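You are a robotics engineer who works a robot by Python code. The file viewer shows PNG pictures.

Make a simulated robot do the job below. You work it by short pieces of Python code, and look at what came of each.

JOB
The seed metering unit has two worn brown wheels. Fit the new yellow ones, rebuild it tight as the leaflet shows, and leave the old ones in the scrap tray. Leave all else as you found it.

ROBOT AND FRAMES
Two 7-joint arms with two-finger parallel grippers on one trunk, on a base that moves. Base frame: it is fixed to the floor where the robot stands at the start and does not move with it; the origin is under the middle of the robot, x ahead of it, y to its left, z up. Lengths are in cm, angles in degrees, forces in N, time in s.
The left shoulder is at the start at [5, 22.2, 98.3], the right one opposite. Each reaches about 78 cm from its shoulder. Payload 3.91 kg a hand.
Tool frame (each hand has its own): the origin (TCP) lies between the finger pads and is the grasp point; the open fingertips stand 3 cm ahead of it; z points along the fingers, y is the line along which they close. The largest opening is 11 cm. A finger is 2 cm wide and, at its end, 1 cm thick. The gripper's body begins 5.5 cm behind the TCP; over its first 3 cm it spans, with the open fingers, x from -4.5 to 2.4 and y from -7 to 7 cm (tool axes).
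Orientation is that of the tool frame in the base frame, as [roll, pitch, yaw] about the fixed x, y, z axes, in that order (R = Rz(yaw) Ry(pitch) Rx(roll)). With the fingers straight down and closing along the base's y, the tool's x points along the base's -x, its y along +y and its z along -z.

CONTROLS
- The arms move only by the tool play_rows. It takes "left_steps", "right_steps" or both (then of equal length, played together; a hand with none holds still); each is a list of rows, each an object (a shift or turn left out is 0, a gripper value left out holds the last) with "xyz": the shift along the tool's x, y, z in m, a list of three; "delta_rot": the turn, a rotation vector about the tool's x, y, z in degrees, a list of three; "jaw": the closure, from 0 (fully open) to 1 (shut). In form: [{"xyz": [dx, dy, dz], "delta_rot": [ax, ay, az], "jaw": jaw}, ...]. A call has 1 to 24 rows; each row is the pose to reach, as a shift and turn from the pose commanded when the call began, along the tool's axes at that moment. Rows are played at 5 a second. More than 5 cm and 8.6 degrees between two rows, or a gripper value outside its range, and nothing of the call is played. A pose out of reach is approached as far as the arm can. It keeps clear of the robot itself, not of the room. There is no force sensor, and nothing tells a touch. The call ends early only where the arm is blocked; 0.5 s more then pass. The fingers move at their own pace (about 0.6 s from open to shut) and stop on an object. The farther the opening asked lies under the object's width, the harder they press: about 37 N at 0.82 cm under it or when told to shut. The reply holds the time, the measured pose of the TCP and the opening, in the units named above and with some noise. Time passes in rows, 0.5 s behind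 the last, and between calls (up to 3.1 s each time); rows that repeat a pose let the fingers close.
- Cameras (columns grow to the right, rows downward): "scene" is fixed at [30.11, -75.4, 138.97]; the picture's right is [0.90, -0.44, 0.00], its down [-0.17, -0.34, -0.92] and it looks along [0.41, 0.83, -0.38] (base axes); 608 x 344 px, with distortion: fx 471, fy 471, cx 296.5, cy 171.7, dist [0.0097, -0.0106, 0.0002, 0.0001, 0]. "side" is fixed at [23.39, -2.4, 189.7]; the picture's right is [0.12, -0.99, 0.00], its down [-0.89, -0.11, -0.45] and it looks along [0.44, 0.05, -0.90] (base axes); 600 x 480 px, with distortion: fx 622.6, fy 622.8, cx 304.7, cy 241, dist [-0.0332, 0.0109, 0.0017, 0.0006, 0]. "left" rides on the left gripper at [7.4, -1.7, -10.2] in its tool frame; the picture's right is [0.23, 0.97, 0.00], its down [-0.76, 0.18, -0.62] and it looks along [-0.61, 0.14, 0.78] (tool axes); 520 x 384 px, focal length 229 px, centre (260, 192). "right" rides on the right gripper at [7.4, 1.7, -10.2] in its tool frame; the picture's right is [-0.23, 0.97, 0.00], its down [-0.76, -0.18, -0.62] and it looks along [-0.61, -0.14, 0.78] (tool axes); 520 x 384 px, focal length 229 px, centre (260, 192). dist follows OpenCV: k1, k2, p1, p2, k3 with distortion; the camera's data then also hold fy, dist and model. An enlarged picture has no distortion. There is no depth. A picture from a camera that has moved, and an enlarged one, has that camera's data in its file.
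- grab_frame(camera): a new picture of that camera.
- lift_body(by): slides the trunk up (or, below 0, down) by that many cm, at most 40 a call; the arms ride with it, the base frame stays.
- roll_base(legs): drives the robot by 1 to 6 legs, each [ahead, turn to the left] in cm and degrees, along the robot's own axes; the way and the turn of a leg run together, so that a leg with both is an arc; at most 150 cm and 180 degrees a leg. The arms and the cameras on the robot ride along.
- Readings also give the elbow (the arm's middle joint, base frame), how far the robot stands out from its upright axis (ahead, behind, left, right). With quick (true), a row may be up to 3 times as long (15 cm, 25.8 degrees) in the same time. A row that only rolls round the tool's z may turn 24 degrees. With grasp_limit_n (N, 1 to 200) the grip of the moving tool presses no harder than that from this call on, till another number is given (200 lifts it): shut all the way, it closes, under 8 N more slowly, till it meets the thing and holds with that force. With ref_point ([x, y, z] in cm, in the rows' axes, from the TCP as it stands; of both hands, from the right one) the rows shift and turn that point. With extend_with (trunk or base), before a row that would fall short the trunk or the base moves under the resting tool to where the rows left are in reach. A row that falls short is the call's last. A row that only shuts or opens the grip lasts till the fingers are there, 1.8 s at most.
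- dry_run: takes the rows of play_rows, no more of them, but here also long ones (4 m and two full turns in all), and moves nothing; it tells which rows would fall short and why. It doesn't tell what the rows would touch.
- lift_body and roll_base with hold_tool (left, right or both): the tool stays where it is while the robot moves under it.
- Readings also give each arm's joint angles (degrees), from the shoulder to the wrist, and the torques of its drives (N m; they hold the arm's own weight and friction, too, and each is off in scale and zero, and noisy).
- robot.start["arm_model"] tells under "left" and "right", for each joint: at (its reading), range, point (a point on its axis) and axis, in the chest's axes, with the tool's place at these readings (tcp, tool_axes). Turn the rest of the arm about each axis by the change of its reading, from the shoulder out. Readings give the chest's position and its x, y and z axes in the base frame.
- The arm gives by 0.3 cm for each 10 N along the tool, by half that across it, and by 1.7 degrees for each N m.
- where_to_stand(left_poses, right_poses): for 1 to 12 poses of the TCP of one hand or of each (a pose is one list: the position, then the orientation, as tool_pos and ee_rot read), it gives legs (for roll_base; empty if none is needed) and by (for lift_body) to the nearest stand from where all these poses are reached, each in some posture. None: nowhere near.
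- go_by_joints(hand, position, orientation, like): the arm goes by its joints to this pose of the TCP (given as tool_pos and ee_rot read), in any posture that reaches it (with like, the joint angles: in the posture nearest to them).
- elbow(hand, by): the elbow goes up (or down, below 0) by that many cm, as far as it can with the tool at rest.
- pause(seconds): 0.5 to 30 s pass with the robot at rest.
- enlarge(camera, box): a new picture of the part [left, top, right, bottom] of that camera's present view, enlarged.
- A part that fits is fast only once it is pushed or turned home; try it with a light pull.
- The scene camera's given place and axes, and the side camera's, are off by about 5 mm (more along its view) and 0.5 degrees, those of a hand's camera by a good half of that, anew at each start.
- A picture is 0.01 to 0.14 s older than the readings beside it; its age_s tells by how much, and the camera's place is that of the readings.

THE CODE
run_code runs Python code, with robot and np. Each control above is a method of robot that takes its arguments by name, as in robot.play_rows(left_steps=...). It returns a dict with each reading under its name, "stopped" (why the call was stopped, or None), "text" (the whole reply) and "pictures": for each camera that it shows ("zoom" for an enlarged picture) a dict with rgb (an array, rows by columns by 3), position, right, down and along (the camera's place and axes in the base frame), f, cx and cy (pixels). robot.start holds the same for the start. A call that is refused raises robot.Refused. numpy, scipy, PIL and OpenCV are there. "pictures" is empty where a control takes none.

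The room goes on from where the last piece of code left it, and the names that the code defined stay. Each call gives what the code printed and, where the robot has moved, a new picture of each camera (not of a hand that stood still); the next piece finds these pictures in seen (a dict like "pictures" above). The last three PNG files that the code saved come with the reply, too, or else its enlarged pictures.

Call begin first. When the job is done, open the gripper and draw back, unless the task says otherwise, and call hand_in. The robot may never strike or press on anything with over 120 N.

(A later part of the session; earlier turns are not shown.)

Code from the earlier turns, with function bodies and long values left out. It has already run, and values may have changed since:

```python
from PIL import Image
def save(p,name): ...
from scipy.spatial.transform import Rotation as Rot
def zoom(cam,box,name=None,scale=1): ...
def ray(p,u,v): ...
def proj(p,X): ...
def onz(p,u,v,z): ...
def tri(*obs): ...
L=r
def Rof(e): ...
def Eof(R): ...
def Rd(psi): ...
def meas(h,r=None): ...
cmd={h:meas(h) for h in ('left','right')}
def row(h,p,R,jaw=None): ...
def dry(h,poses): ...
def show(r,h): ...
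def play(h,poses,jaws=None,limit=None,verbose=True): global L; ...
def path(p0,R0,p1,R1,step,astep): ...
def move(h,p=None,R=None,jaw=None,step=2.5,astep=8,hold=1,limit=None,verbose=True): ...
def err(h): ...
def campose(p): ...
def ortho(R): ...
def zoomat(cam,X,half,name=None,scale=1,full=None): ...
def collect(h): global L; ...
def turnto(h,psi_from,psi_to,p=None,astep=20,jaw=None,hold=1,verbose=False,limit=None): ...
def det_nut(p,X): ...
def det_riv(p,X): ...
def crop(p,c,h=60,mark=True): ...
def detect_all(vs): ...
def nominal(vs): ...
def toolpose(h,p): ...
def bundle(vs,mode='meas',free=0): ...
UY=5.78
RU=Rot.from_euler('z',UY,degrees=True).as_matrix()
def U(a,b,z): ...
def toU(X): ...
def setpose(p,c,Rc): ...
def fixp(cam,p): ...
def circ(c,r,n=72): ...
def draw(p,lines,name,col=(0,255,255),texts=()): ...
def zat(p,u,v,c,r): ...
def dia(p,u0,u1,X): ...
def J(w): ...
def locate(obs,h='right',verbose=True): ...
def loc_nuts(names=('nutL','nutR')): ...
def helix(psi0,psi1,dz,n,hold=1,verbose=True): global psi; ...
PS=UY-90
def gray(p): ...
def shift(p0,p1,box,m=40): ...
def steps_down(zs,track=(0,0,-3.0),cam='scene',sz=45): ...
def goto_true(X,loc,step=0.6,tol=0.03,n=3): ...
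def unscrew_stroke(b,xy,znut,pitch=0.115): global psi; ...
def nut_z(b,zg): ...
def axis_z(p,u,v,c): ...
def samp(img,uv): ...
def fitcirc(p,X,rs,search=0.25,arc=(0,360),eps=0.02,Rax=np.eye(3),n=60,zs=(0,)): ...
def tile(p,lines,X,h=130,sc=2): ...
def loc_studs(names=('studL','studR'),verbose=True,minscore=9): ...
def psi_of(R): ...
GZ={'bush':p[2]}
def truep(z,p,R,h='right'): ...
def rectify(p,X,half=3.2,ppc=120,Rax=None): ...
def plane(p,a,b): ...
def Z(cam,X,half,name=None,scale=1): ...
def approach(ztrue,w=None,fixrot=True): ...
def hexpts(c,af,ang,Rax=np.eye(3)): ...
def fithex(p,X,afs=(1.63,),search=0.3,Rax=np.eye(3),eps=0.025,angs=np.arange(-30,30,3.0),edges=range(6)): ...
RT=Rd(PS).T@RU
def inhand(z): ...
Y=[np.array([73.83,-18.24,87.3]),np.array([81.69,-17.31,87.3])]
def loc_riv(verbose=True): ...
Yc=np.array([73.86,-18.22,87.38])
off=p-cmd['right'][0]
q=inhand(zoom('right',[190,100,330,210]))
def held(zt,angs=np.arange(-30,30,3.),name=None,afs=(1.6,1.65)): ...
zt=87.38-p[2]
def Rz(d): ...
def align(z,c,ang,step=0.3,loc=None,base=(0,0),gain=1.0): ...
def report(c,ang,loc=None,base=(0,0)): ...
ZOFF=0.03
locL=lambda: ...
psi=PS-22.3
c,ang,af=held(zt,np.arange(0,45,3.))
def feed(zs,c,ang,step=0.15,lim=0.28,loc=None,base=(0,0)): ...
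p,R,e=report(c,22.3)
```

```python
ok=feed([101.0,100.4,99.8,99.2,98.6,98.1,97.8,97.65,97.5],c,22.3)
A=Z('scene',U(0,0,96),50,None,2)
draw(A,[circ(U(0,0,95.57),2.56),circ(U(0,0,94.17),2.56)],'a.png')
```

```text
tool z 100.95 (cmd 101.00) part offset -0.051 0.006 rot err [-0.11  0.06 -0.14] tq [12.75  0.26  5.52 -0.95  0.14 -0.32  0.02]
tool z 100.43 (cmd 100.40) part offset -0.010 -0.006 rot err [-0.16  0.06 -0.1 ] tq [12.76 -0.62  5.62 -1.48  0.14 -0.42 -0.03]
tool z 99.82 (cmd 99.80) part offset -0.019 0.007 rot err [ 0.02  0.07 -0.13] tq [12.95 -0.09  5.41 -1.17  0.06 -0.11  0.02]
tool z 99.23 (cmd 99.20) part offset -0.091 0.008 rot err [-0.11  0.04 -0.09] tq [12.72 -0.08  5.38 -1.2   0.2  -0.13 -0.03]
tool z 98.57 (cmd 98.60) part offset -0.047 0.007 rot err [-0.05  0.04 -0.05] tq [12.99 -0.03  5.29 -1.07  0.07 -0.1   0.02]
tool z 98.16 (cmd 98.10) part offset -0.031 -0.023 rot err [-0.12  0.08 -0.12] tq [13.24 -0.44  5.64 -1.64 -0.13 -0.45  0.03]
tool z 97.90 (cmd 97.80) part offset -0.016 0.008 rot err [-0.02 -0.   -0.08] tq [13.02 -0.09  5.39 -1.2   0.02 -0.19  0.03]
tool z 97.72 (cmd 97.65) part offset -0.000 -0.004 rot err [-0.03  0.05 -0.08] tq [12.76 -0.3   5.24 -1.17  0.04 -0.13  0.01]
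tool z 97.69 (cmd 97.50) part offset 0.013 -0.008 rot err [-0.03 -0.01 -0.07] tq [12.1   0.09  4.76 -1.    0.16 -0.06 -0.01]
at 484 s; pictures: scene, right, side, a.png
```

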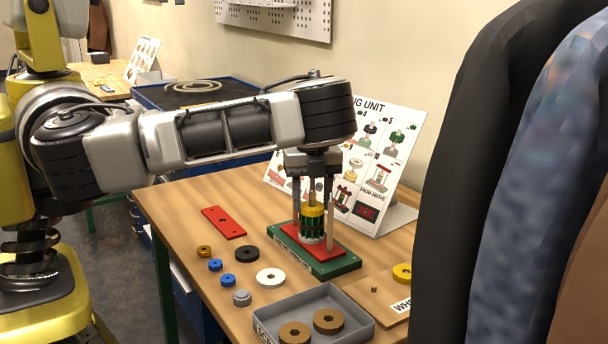

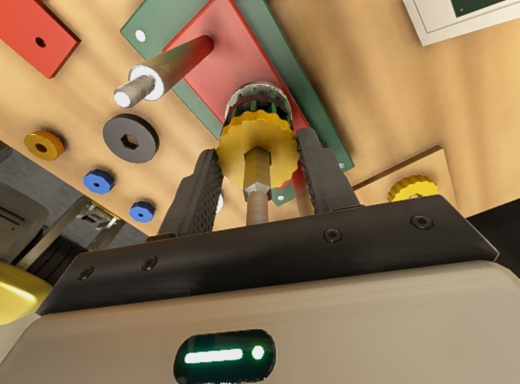

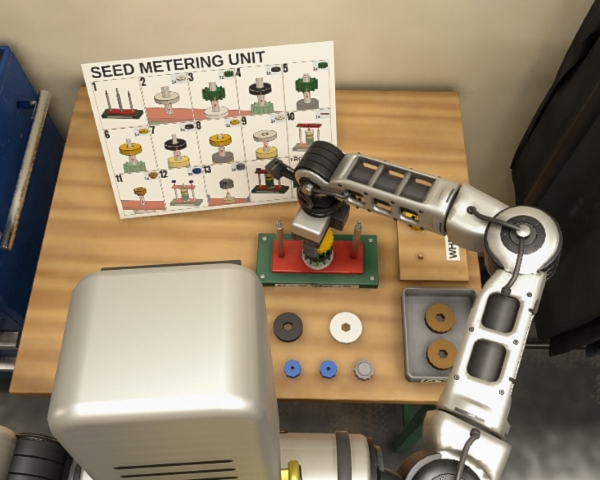

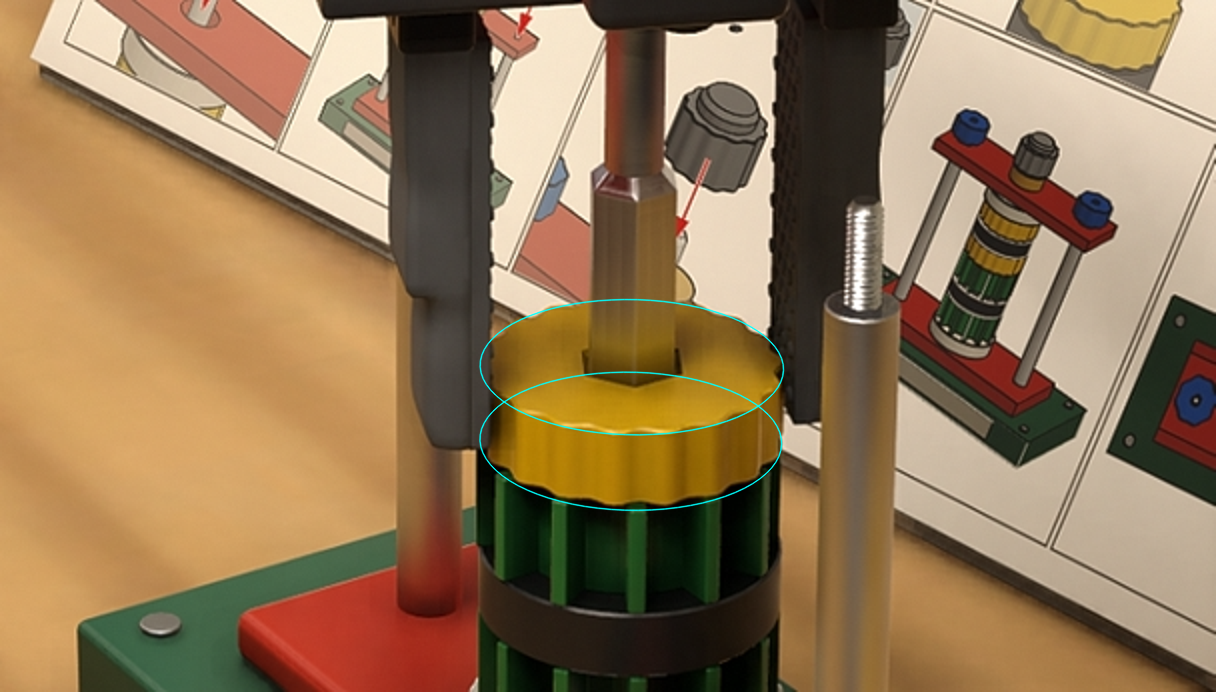

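```python
move('right',np.r_[cmd['right'][0][:2],97.62],verbose=False)
move('right',jaw=J(6.5),hold=3,verbose=False)
move('right',np.r_[cmd['right'][0][:2],103],step=1.0,verbose=False)
move('right',np.r_[cmd['right'][0][:2],108],step=2,verbose=False)
A=Z('scene',U(0,0,96),50,None,2)
draw(A,[circ(U(0,0,95.57),2.56),circ(U(0,0,94.17),2.56)],'b.png')
psi=PS-22.5
move('right',U(-12.5,5,108),Rd(psi),step=2.5,verbose=False)
move('right',U(-12.5,5,91),step=2.0,hold=2,verbose=False)
def seen_hex(ztop,angs,afs=(1.6,1.65),name=None,zoff=0.08):
    zt=ztop-(cmd['right'][0][2]+zoff)
    z=zoom('right',[190,80,330,190]); q=inhand(z)
    c,ang,af,s=fithex(q,[0,0,zt],afs=afs,angs=angs,search=0.45); print('hex',c.round(3).tolist(),'ang',ang,'af %.3f score %.1f'%(af,s))
    if name: Image.fromarray(np.hstack([tile(q,[hexpts(c,af,ang)],c,h=192),z['rgb']])).point(lambda v:min(255,int(255*(v/255)**0.7))).save(name)
    return c,ang
c,ang=seen_hex(86.2,np.arange(10,36,3.),name='a.png')
```

```text
hex [-0.05, 0.02, -4.88] ang 22.75 af 1.659 score 7.2
at 493 s; pictures: scene, right, side, b.png, a.png
```

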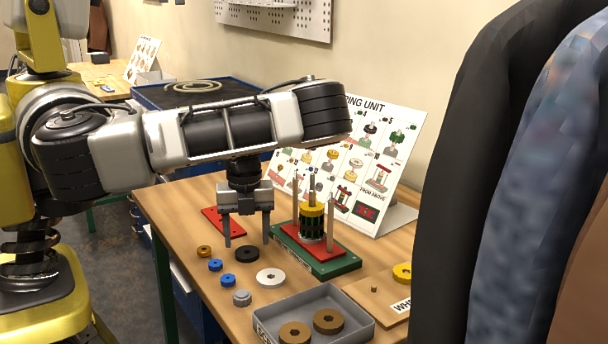

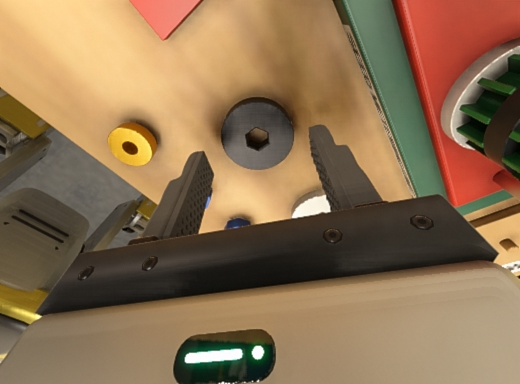

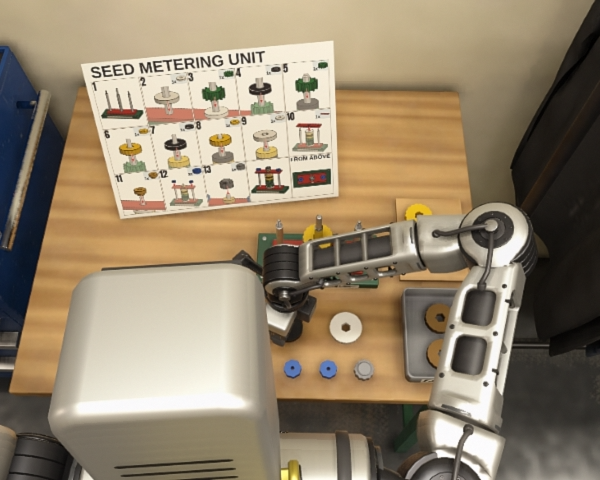

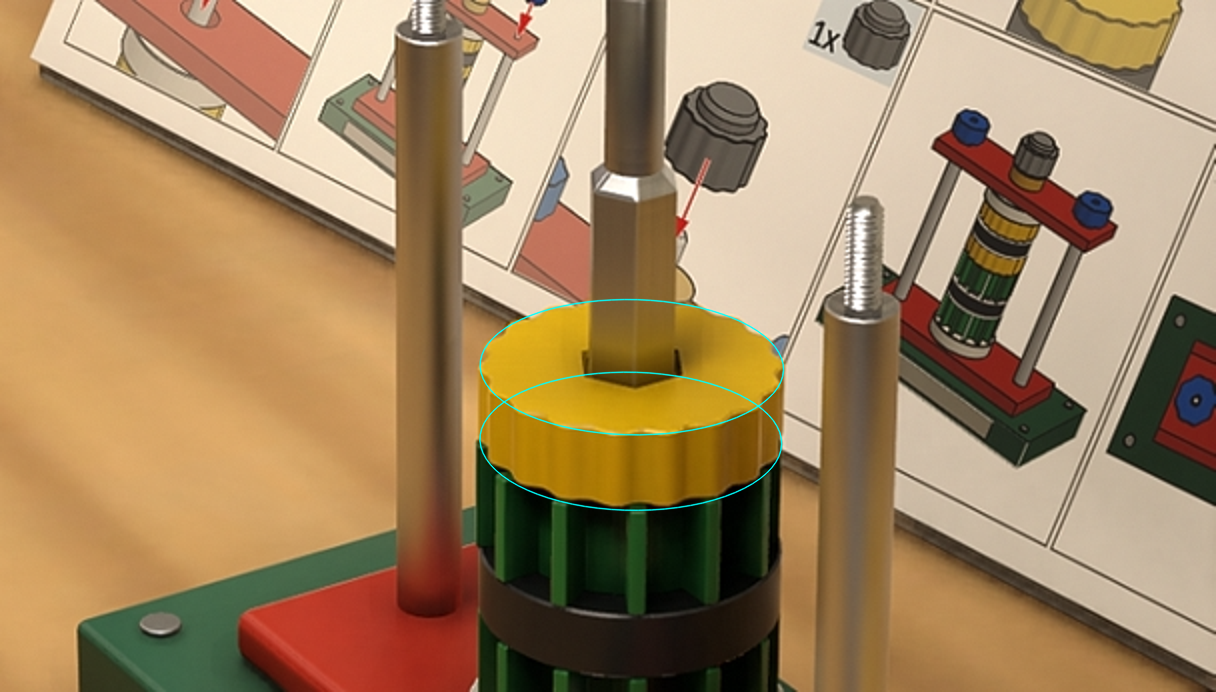

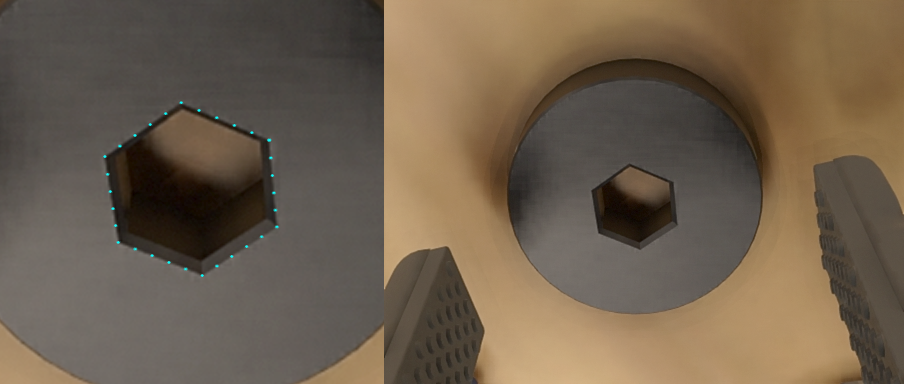

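```python
def hand2w(c): return cmd['right'][1]@RT@np.array([c[0],c[1],0])
move('right',np.r_[(cmd['right'][0]+hand2w(c))[:2],88.25],step=0.6,hold=2,verbose=False)
move('right',jaw=J(5.6),hold=1,verbose=False)
move('right',jaw=1,hold=6,limit=200)
p,R=loc_riv(); zt=86.2-p[2]; print(zt)
held(zt,np.arange(10,36,3.))
move('right',cmd['right'][0]+[0,0,2.0],step=0.4,hold=3,verbose=False)
move('right',np.r_[cmd['right'][0][:2],109],step=2,verbose=False)
move('right',U(0.17,0.07,109),step=2,verbose=False)
move('right',U(0.17,0.07,107.0),step=0.7,hold=2,verbose=False)
c,ang,af=held(zt,np.arange(10,36,3.),'b.png')
align(106.7,c,ang)
A=Z('scene',U(0,0,102),50,'a.png',1.5)
```

```text
right t 496.9 pos [57.69  4.41 88.28] rot [-179.6    0.    73.1] w 5.02 q [  95.   19. -118.  111.  -95.   64.   25.] tq [11.15  0.36  4.83  0.16  0.12 -0.03  0.  ] stop None
0 rivets
Traceback (most recent call last):
  File "code68", line 5, in <module>
    p,R=loc_riv(); zt=86.2-p[2]; print(zt)
        ~~~~~~~^^
  File "code62", line 14, in loc_riv
    return locate(obs,verbose=verbose)
  File "code19", line 4, in locate
    p0,R0=toolpose(h,obs[0][0]); pm,Rm=meas(h)
                     ~~~^^^
IndexError: list index out of range
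at 497 s; pictures: scene, right, side, 1106_zoom.png
```

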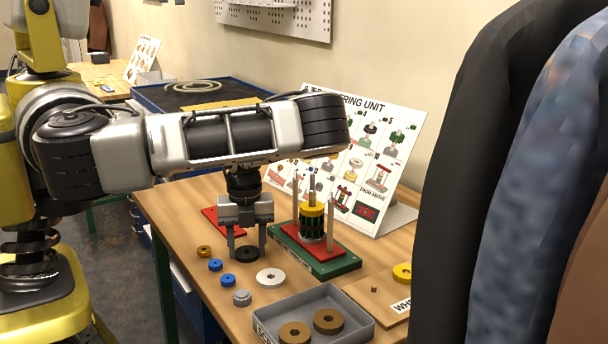

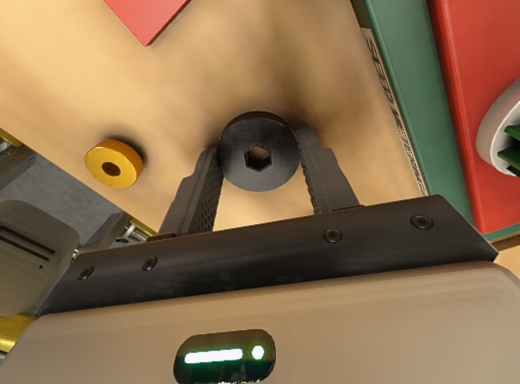

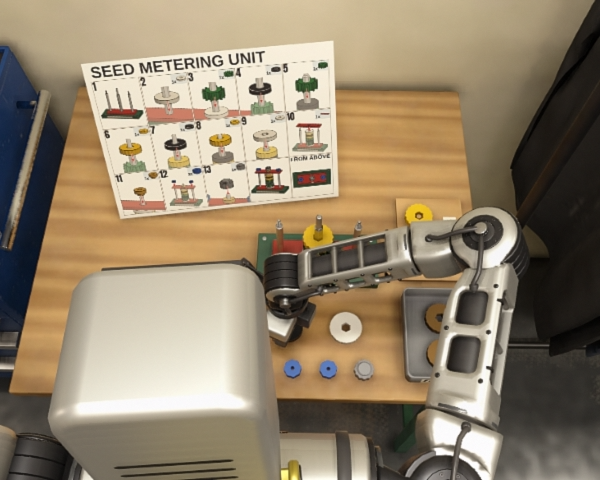

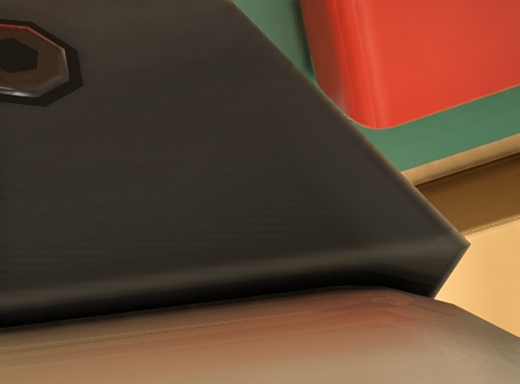

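```python
zt=86.2-88.31
held(zt,np.arange(10,36,3.))
move('right',cmd['right'][0]+[0,0,2.0],step=0.4,hold=3,verbose=False)
move('right',np.r_[cmd['right'][0][:2],109],step=2,verbose=False)
move('right',U(0.17,0.07,109),step=2,verbose=False)
move('right',U(0.17,0.07,107.0),step=0.7,hold=2,verbose=False)
c,ang,af=held(zt,np.arange(10,36,3.),'b.png')
p,R,e=align(106.7,c,ang)
def overlay(p,R,c,zt,r,th,name,ang=None,X=None):
    A=Z('scene',U(0,0,p[2]-3.5) if X is None else X,50,None,2); C=p+R@RT@np.array([c[0],c[1],zt])
    ls=[circ(C,r),circ(C-[0,0,th],r)]
    if ang is not None: ls.append(hexpts(C,1.63,ang,R@RT))
    draw(A,ls,name); return A
A=overlay(p,R,c,zt,2.56,1.2,'a.png',ang)
```

```text
held hex [0.014, 0.01, -2.11] ang 23.0 af 1.659 score 8.1 w 5.02
held hex [0.01, -0.024, -2.11] ang 23.5 af 1.621 score 8.7 w 5.02
tool z 106.74 (cmd 106.67) part offset 0.089 -0.029 rot err [-0.1   0.06  0.29] tq [13.07  0.66  5.42 -1.63  0.15 -0.02  0.  ]
at 505 s; pictures: scene, right, side, b.png, a.png
```

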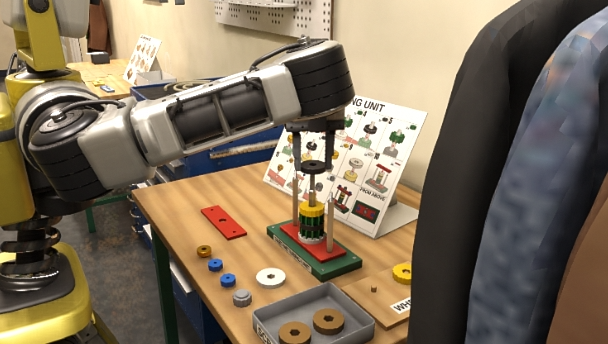

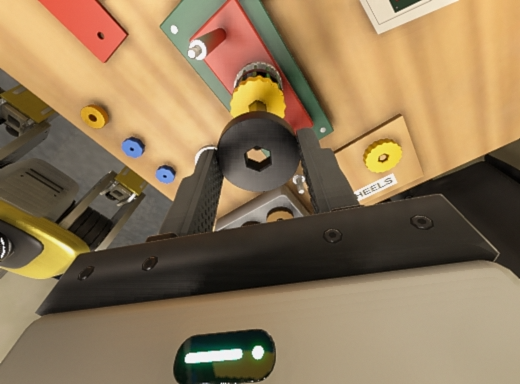

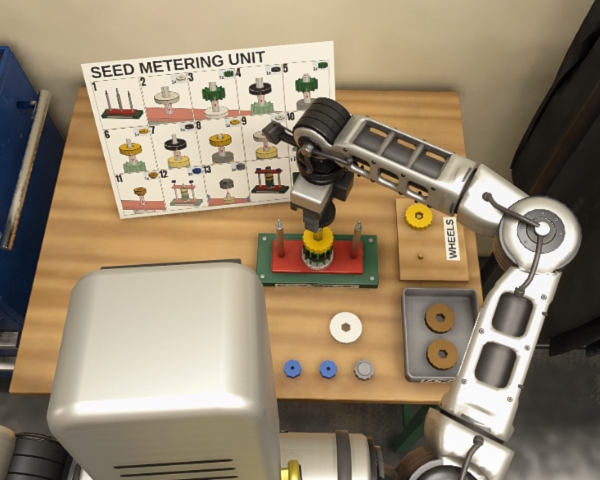

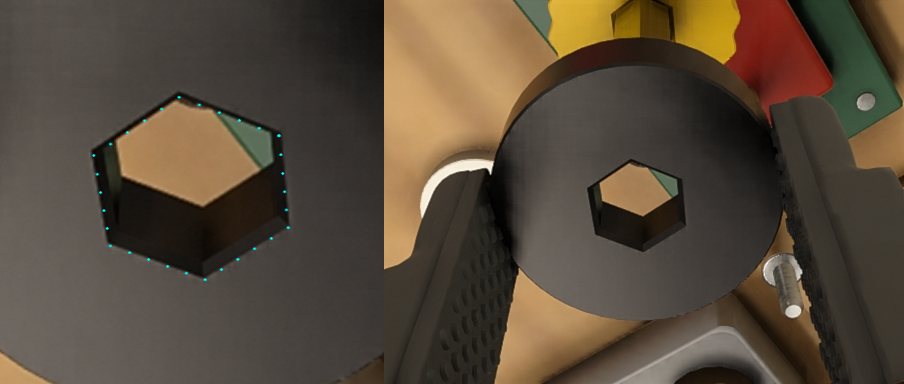

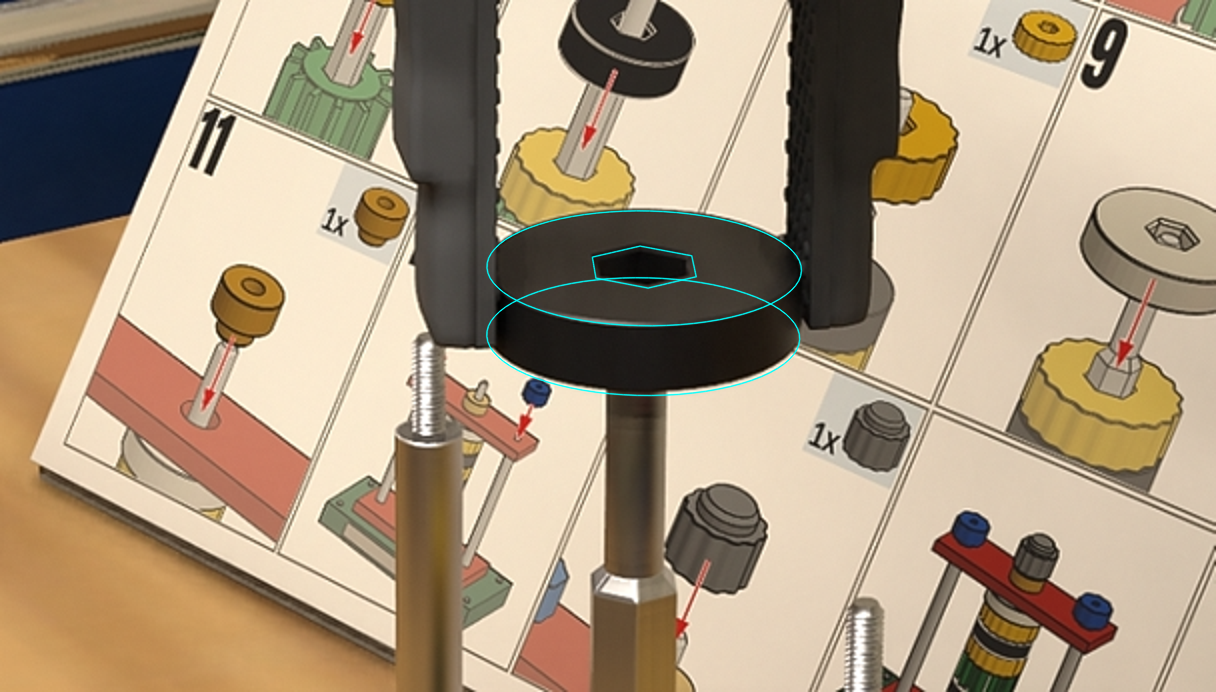

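```python
ang=23.0
align(105.0,c,ang,step=0.3)
p,R,e=align(102.9,c,ang,step=0.35)
if np.linalg.norm(e[:2])>0.05: align(102.8,c,ang)
ok=feed([102.4,102.1,101.8,101.4,100.8,100.2,99.6,99.2,98.95,98.8,98.68],c,ang)
A=Z('scene',U(0,0,97),50,None,2)
draw(A,[circ(U(0,0,96.77),2.56)],'a.png')
```

```text
tool z 105.04 (cmd 104.97) part offset -0.039 -0.023 rot err [-0.13  0.03 -0.17] tq [12.87  0.66  5.5  -1.66  0.14  0.   -0.01]
tool z 102.88 (cmd 102.87) part offset 0.075 -0.095 rot err [-0.03  0.06 -0.16] tq [12.79 -0.27  5.31 -1.17  0.09 -0.09  0.03]
tool z 102.79 (cmd 102.77) part offset 0.010 -0.058 rot err [ 0.38 -0.18  0.37] tq [12.96  0.44  5.53 -1.34  0.17 -0.04  0.  ]
tool z 102.35 (cmd 102.40) part offset -0.030 0.028 rot err [ 0.35 -0.19  0.35] tq [13.78  0.09  5.71 -1.45  0.22  0.05 -0.01]
tool z 102.18 (cmd 102.10) part offset -0.083 0.059 rot err [ 0.32 -0.21  0.28] tq [12.19 -0.47  5.09 -1.53  0.13 -0.18 -0.04]
tool z 101.76 (cmd 101.80) part offset -0.060 -0.010 rot err [ 0.28 -0.19  0.38] tq [12.85  0.19  5.82 -0.97  0.27 -0.32 -0.01]
tool z 101.51 (cmd 101.40) part offset 0.000 -0.013 rot err [ 0.26 -0.09  0.33] tq [12.9  -0.84  5.92 -1.28  0.15 -0.61 -0.01]
tool z 100.80 (cmd 100.80) part offset -0.044 -0.010 rot err [ 0.2  -0.07  0.37] tq [13.57 -0.98  5.76 -1.46  0.32 -0.64 -0.06]
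tool z 100.24 (cmd 100.20) part offset -0.057 -0.009 rot err [ 0.29 -0.18  0.34] tq [12.63  0.27  5.58 -1.18  0.18 -0.3   0.  ]
tool z 99.59 (cmd 99.60) part offset -0.044 -0.021 rot err [ 0.31 -0.21  0.27] tq [13.22 -0.12  5.32 -0.46  0.38 -0.17  0.02]
tool z 99.20 (cmd 99.20) part offset -0.056 -0.016 rot err [ 0.32 -0.1   0.36] tq [13.22 -0.25  5.43 -1.15  0.16 -0.06  0.01]
tool z 98.95 (cmd 98.95) part offset -0.082 -0.010 rot err [ 0.31 -0.2   0.36] tq [12.91 -0.17  5.39 -1.26  0.11 -0.13  0.03]
tool z 98.87 (cmd 98.80) part offset -0.045 -0.013 rot err [ 0.25 -0.07  0.3 ] tq [12.75 -0.63  5.71 -1.36  0.14 -0.38 -0.04]
tool z 98.86 (cmd 98.68) part offset -0.004 -0.010 rot err [ 0.26 -0.15  0.38] tq [12.17  0.11  5.11 -0.8   0.17 -0.35 -0.04]
at 519 s; pictures: scene, right, side, a.png
```

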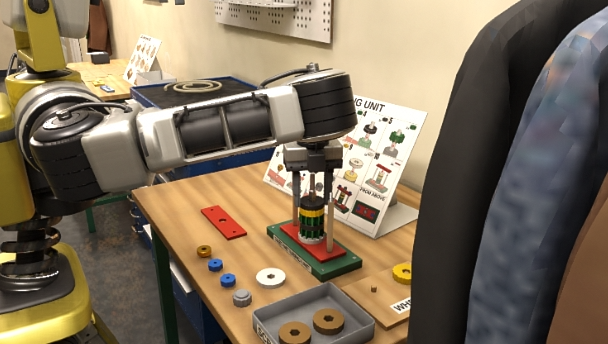

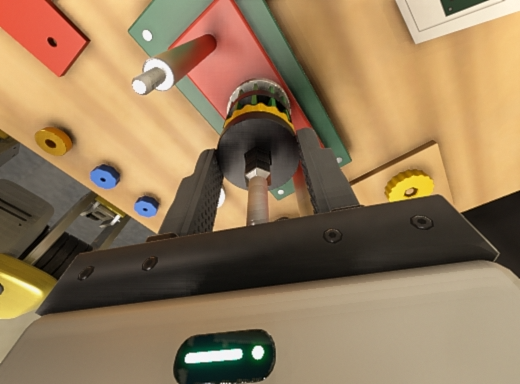

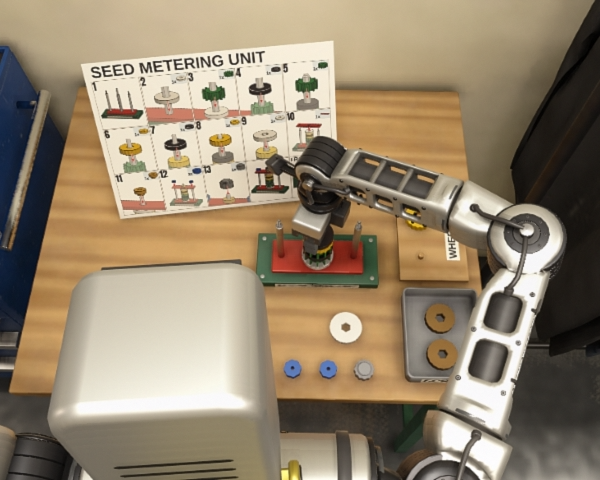

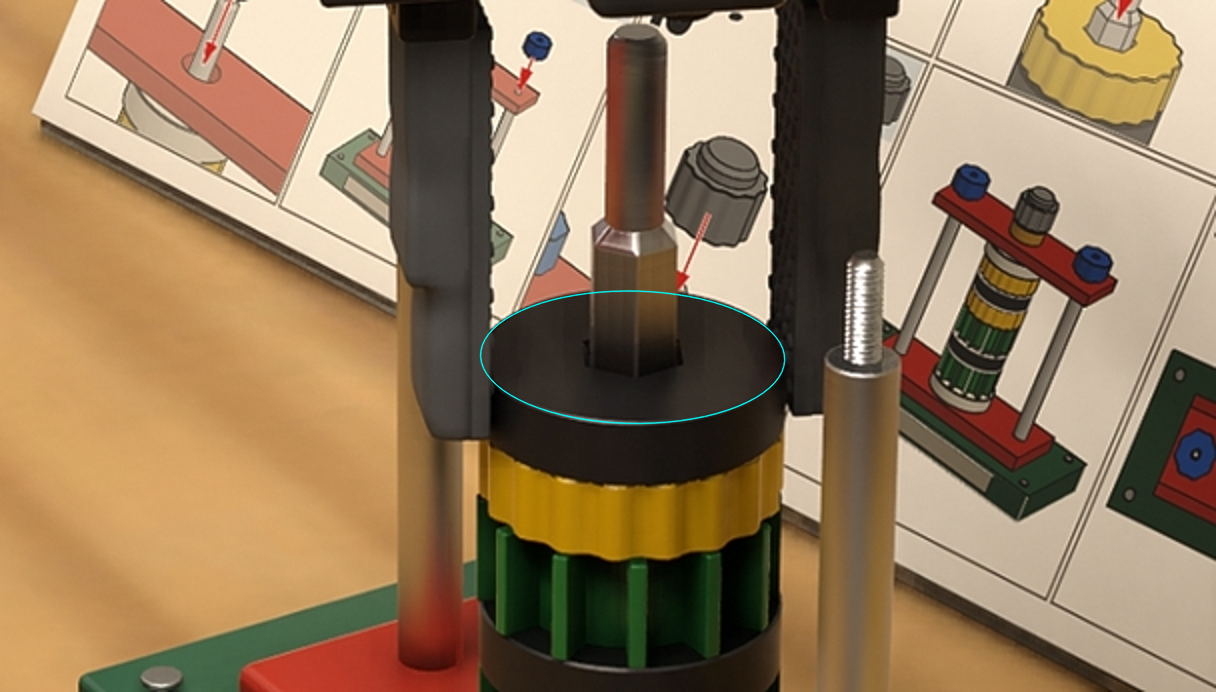

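```python
move('right',np.r_[cmd['right'][0][:2],98.8],verbose=False)
move('right',jaw=J(6.6),hold=3,verbose=False)
move('right',np.r_[cmd['right'][0][:2],103],step=1.0,verbose=False)
move('right',np.r_[cmd['right'][0][:2],108.5],Rd(psi),step=2,verbose=False)
print(dry('right',[([78,-17.2,108.5],Rd(UY)),([81.9,-17.2,100],Rd(UY)),([81.9,-17.2,89.4],Rd(UY))]))
turnto('right',psi,UY,p=[78,-17.2,108.5]); psi=UY
move('right',[81.85,-17.2,100],step=2,verbose=False)
move('right',[81.85,-17.2,93],step=1.5,hold=2); print(L['right_elbow'],L['chest position'])
p,R=loc_riv()
z=truep(Z('right',Y[1],70),p,R)
c,ang,af,s=fithex(z,np.r_[Y[1][:2],87.38],afs=(1.62,1.65),Rax=RU); print(c,ang,af,s)
Image.fromarray(rectify(z,c)).save('a.png')
```

```text
every row is in reach
right t 529.6 pos [ 81.85 -17.11  92.95] rot [ 179.8   -0.1 -174.5] w 6.62 q [  89.   37. -103.   63.  -84.   78. -155.] tq [13.85  0.58  4.63 -0.57  0.14 -0.09  0.02] stop None
[56.44, -29.96, 117.5] [22.98, 5.48, 118.39]
1 rivets
true U [9.009, -18.946, 92.97] true-cmd [-0.099, -0.063, -0.03] rot [ 0.16  0.09 -0.24] res [-0.0, -0.0]
[ 81.76 -17.34  87.38] 0.0 1.6589999999999998 5.96397
at 530 s; pictures: scene, right, side, a.png
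```

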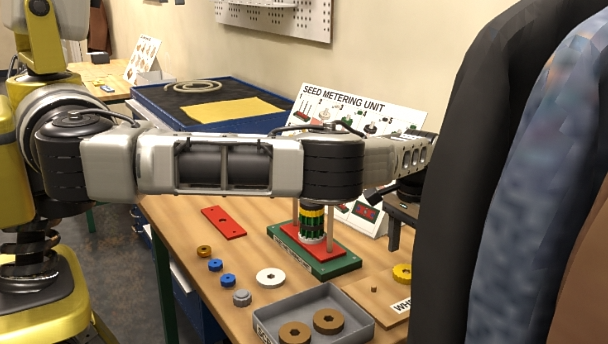

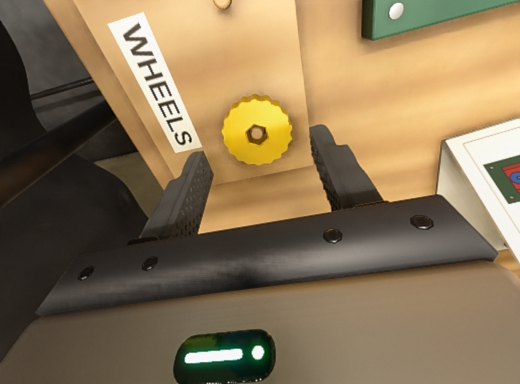

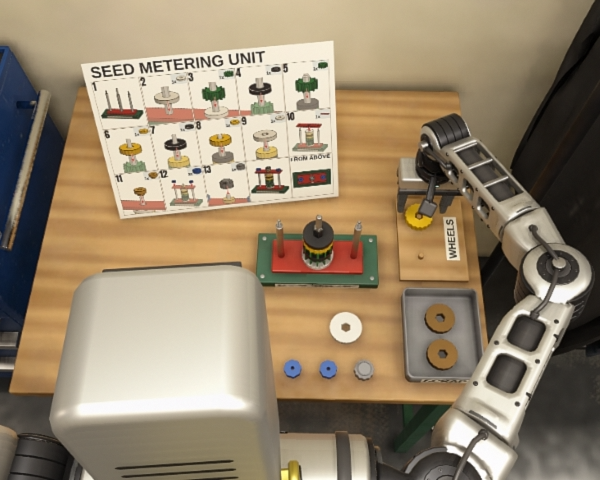

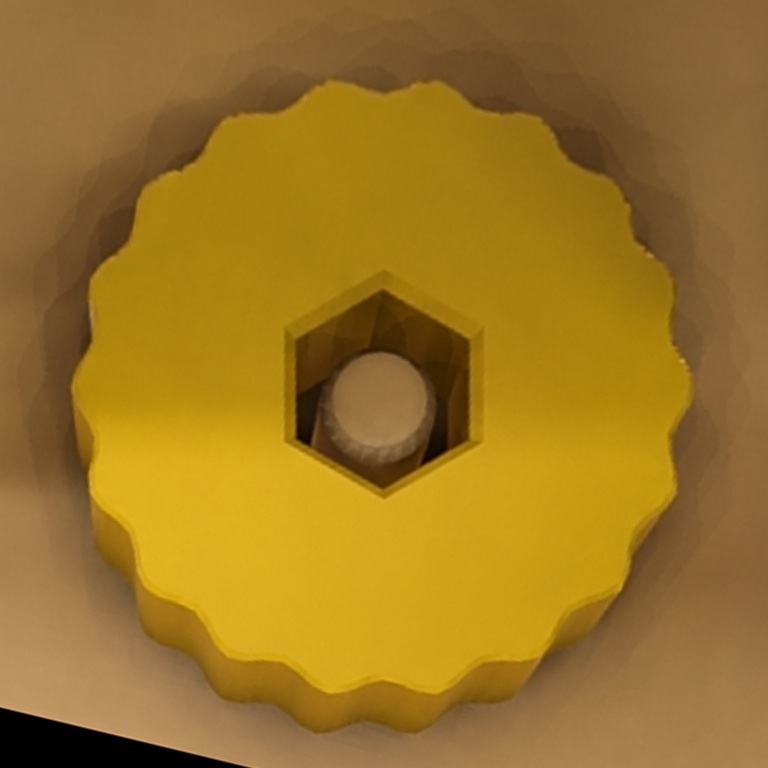

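```python
Yc=c.copy(); psi=UY+7.5
off=p-cmd['right'][0]
move('right',np.r_[Yc[:2]-off[:2],89.38],Rd(psi),step=0.6,hold=2)
cc,aa=seen_hex(87.38,np.arange(10,36,3.),zoff=0)
assert np.linalg.norm(cc[:2])<0.25
move('right',jaw=J(5.6),hold=1,verbose=False)
move('right',jaw=1,hold=6,limit=200)
zt=87.38-(cmd['right'][0][2]+L['right_tool_pos'][2])/2; print(zt)
held(zt,np.arange(10,36,3.))
move('right',cmd['right'][0]+[0,0,2.0],step=0.25,hold=2,verbose=False)
move('right',[80,-17.2,109],step=2,verbose=False)
turnto('right',psi,PS-22.5,p=U(0.17,0.07,109)); psi=PS-22.5
move('right',U(0.17,0.07,107.2),step=0.7,hold=2,verbose=False)
c,ang,af=held(zt,np.arange(10,36,3.),'b.png')
p,R,e=align(106.8,c,ang)
A=overlay(p,R,c,zt,2.56,1.4,'a.png',ang)
```

```text
right t 531.5 pos [ 81.76 -17.32  89.49] rot [ 179.8   -0.2 -166.9] w 6.62 q [  85.   36. -103.   60.  -85.   75. -163.] tq [14.68  0.69  4.39 -0.34  0.14  0.    0.03] stop None
hex [0.056, -0.054, -2.0] ang 23.25 af 1.615 score 5.8
right t 534.1 pos [ 81.76 -17.32  89.48] rot [ 179.8   -0.2 -167. ] w 5.05 q [  85.   36. -103.   60.  -85.   75. -163.] tq [14.37  0.6   4.5  -0.6   0.16  0.01  0.  ] stop None
-2.0500000000000114
held hex [0.006, -0.064, -2.05] ang 22.5 af 1.644 score 5.7 w 5.05
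held hex [-0.0, -0.084, -2.05] ang 22.75 af 1.621 score 7.3 w 5.05
tool z 106.71 (cmd 106.77) part offset -0.067 0.060 rot err [ 0.06 -0.27  0.28] tq [12.72  0.66  5.25 -1.48  0.07 -0.1  -0.02]
at 544 s; pictures: scene, right, side, b.png, a.png
```

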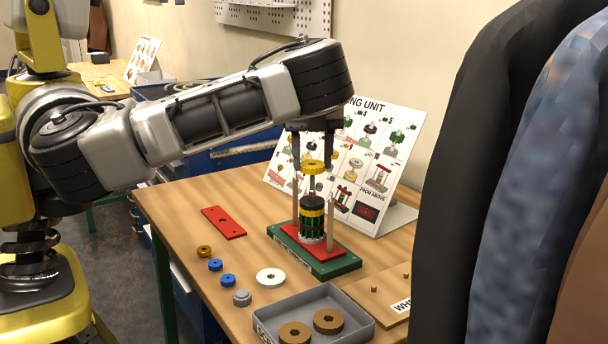

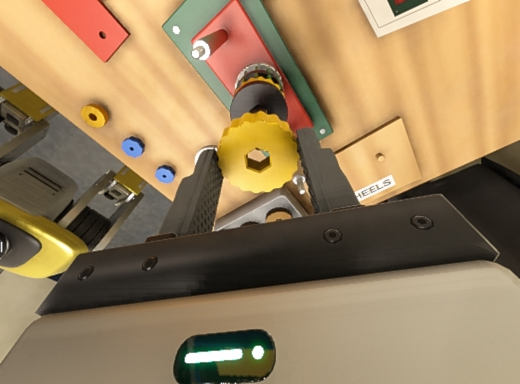

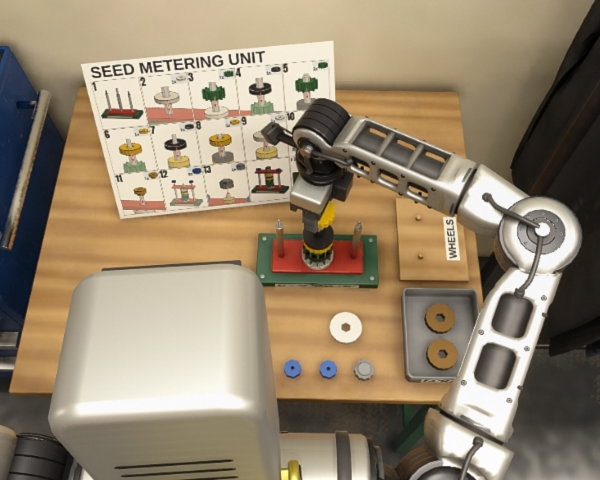

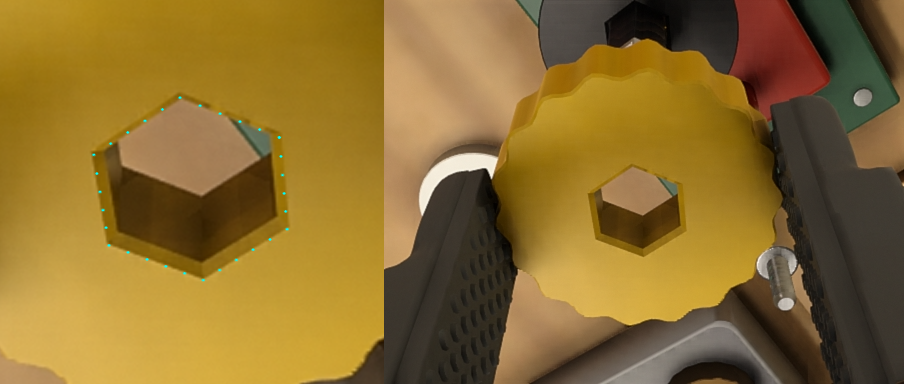

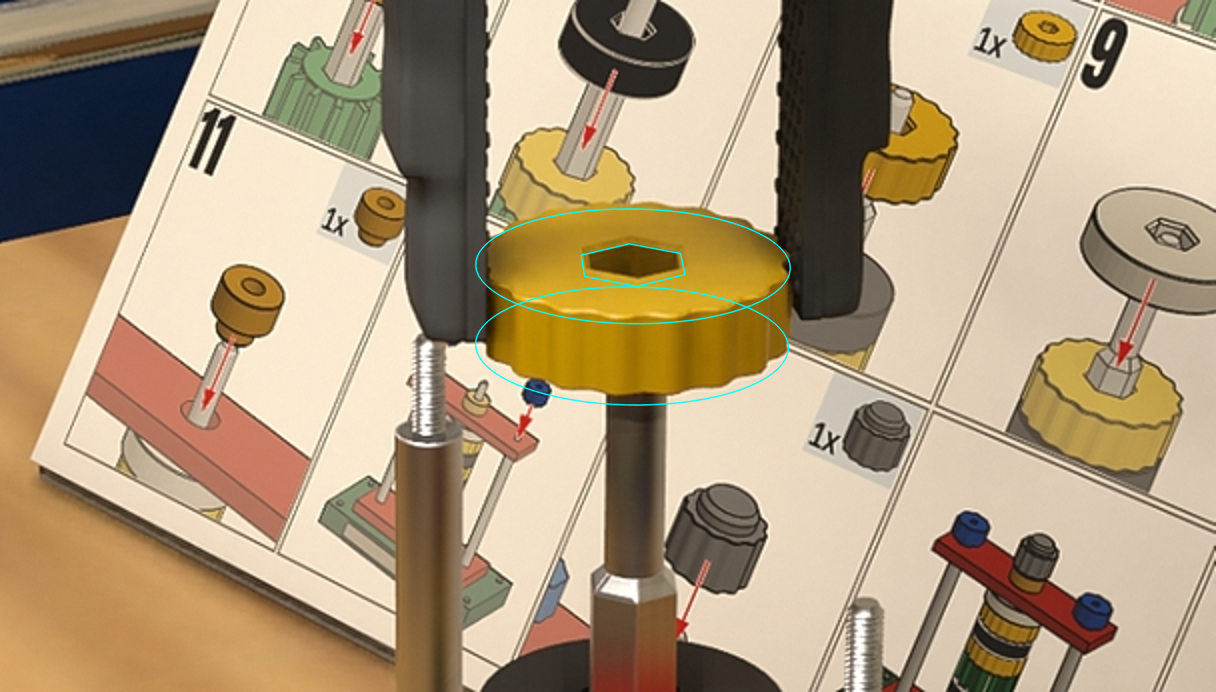

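```python
c=np.array([0,-0.055,-2.0]); ang=22.6
align(105.1,c,ang,step=0.3)
p,R,e=align(103.0,c,ang,step=0.35)
if np.linalg.norm(e[:2])>0.07: align(102.9,c,ang)
ok=feed([102.5,102.2,101.9,101.5,101.0,100.5,100.25,100.1,99.95],c,ang)
A=Z('scene',U(0,0,97),50,None,2)
draw(A,[circ(U(0,0,98.17),2.56)],'a.png')
```

```text
tool z 105.13 (cmd 105.07) part offset 0.044 -0.052 rot err [-0.14 -0.21 -0.29] tq [12.57  0.68  5.4  -1.33  0.04 -0.12 -0.05]
tool z 102.97 (cmd 102.97) part offset -0.071 0.006 rot err [ 0.07  0.34 -0.15] tq [13.47 -0.02  5.47 -1.47  0.18  0.    0.  ]
tool z 102.84 (cmd 102.87) part offset 0.046 0.042 rot err [-0.16 -0.13  0.32] tq [13.37  0.65  5.39 -1.25  0.1  -0.1  -0.02]
tool z 102.46 (cmd 102.50) part offset 0.019 0.065 rot err [-0.12 -0.16  0.36] tq [12.65 -0.14  5.23 -1.69  0.05 -0.13  0.03]
tool z 102.19 (cmd 102.20) part offset -0.014 0.017 rot err [-0.22 -0.08  0.31] tq [12.8   0.04  5.42 -1.89  0.06 -0.18 -0.05]
tool z 101.80 (cmd 101.90) part offset -0.038 0.020 rot err [-0.16 -0.16  0.33] tq [13.    0.45  5.39 -1.31  0.02 -0.16  0.03]
tool z 101.52 (cmd 101.50) part offset -0.012 0.011 rot err [-0.15 -0.06  0.28] tq [12.99 -0.01  5.3  -1.24  0.03 -0.11  0.03]
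tool z 101.09 (cmd 101.00) part offset 0.002 0.012 rot err [-0.26  0.07  0.3 ] tq [13.08 -0.08  5.31 -2.02 -0.46 -0.52  0.  ]
tool z 100.54 (cmd 100.50) part offset -0.025 0.034 rot err [-0.28 -0.01  0.3 ] tq [13.01 -0.6   5.65 -1.45 -0.08 -0.61  0.  ]
tool z 100.27 (cmd 100.25) part offset -0.028 0.037 rot err [-0.28 -0.03  0.28] tq [12.92 -0.7   5.7  -1.42 -0.07 -0.66  0.01]
tool z 100.18 (cmd 100.10) part offset -0.001 0.028 rot err [-0.25 -0.02  0.35] tq [12.29  0.25  5.31 -1.6  -0.32 -0.83 -0.01]
tool z 100.17 (cmd 99.95) part offset -0.015 0.023 rot err [-0.3  -0.12  0.28] tq [10.98 -0.85  4.66 -1.52 -0.06 -0.84 -0.03]
at 556 s; pictures: scene, right, side, a.png
```

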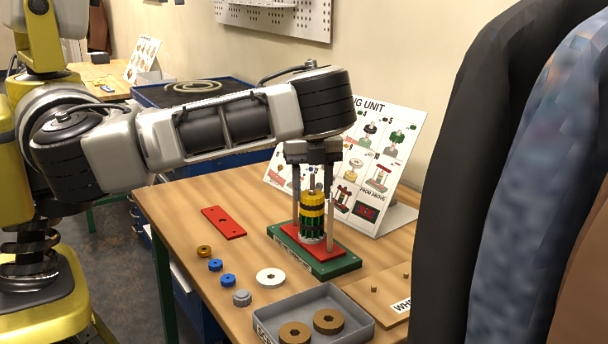

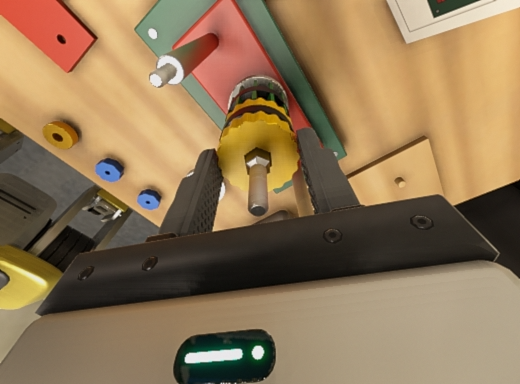

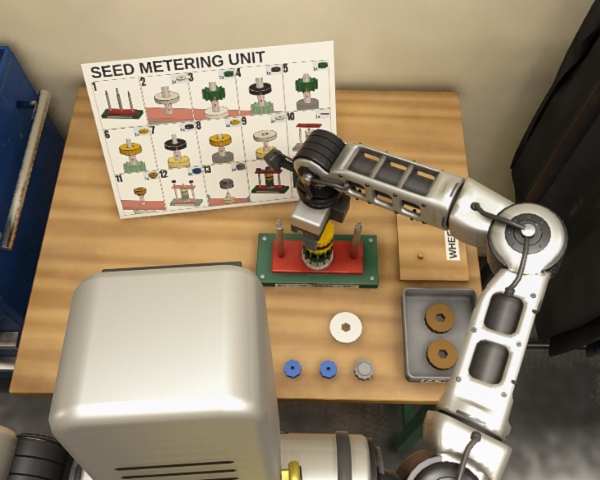

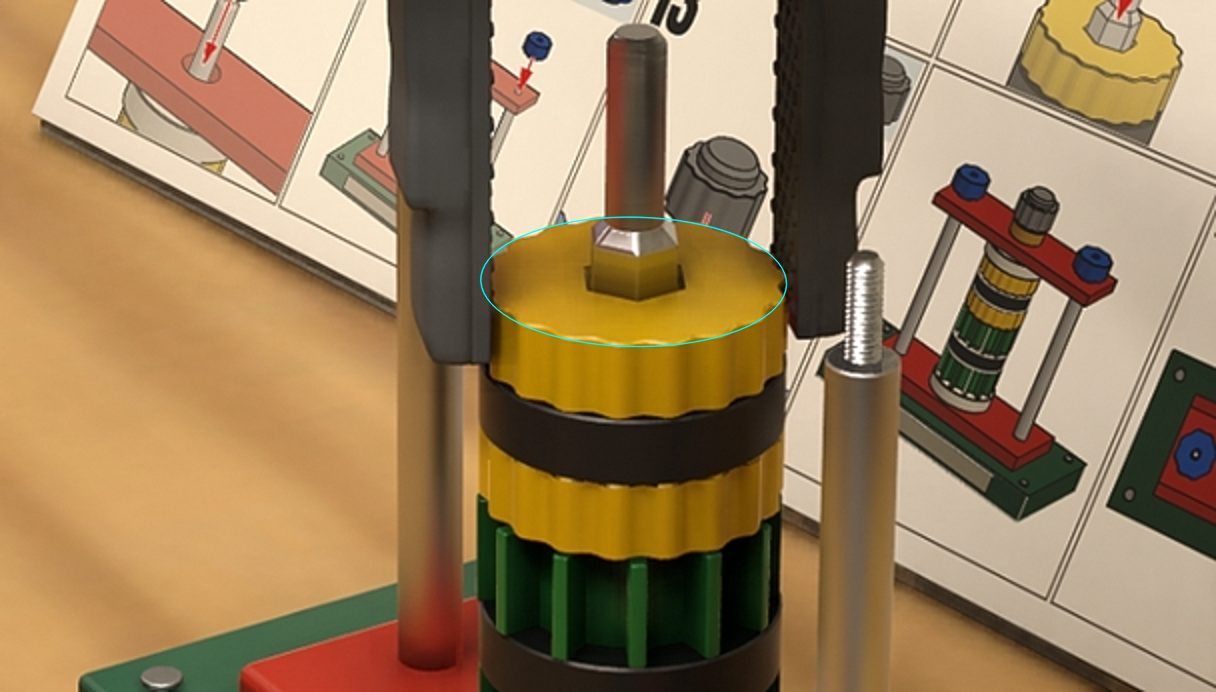

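```python
move('right',np.r_[cmd['right'][0][:2],100.1],verbose=False)
move('right',jaw=J(7.0),hold=3,verbose=False)
move('right',np.r_[cmd['right'][0][:2],103],step=1.0,verbose=False)
psi=PS-22.5
move('right',np.r_[cmd['right'][0][:2],108],Rd(psi),step=2,verbose=False)
move('right',U(-12.5,-5,108),step=2.5,verbose=False)
move('right',U(-12.5,-5,91),step=2.0,hold=2,verbose=False)
c,ang=seen_hex(86.0,np.arange(10,36,3.),zoff=0.03)
assert np.linalg.norm(c[:2])<0.45
move('right',np.r_[(cmd['right'][0]+hand2w(c))[:2],88.22],step=0.6,hold=2,verbose=False)
move('right',jaw=J(6.1),hold=1,verbose=False)
move('right',jaw=1,hold=6,limit=200)
zt=86.0-(cmd['right'][0][2]+0.06+L['right_tool_pos'][2])/2; print(zt)
held(zt,np.arange(10,36,3.))
move('right',cmd['right'][0]+[0,0,2.0],step=0.4,hold=3,verbose=False)
move('right',np.r_[cmd['right'][0][:2],109],step=2,verbose=False)
move('right',U(0.17,0.07,109),step=2,verbose=False)
move('right',U(0.17,0.07,107.0),step=0.7,hold=2,verbose=False)
c,ang,af=held(zt,np.arange(10,36,3.),'b.png')
p,R,e=align(106.7,c,ang)
A=overlay(p,R,c,zt,2.8,1.0,'a.png',ang)
```

```text
hex [-0.016, -0.116, -5.03] ang 22.5 af 1.570 score 8.0
right t 567.4 pos [58.69 -5.67 88.29] rot [179.9   0.3  73.4] w 5.36 q [  94.   40. -119.  121. -102.   66.   14.] tq [10.11  0.1   4.59  0.68  0.13 -0.03 -0.01] stop None
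-2.2849999999999966
held hex [-0.056, 0.16, -2.285] ang 22.5 af 1.576 score 6.8 w 5.36
held hex [-0.05, 0.16, -2.285] ang 22.0 af 1.585 score 7.3 w 5.36
tool z 106.63 (cmd 106.67) part offset 0.030 -0.072 rot err [ 0.08  0.4  -0.32] tq [12.89  0.5   5.33 -1.73  0.12 -0.03 -0.02]
at 576 s; pictures: scene, right, side, b.png, a.png
```

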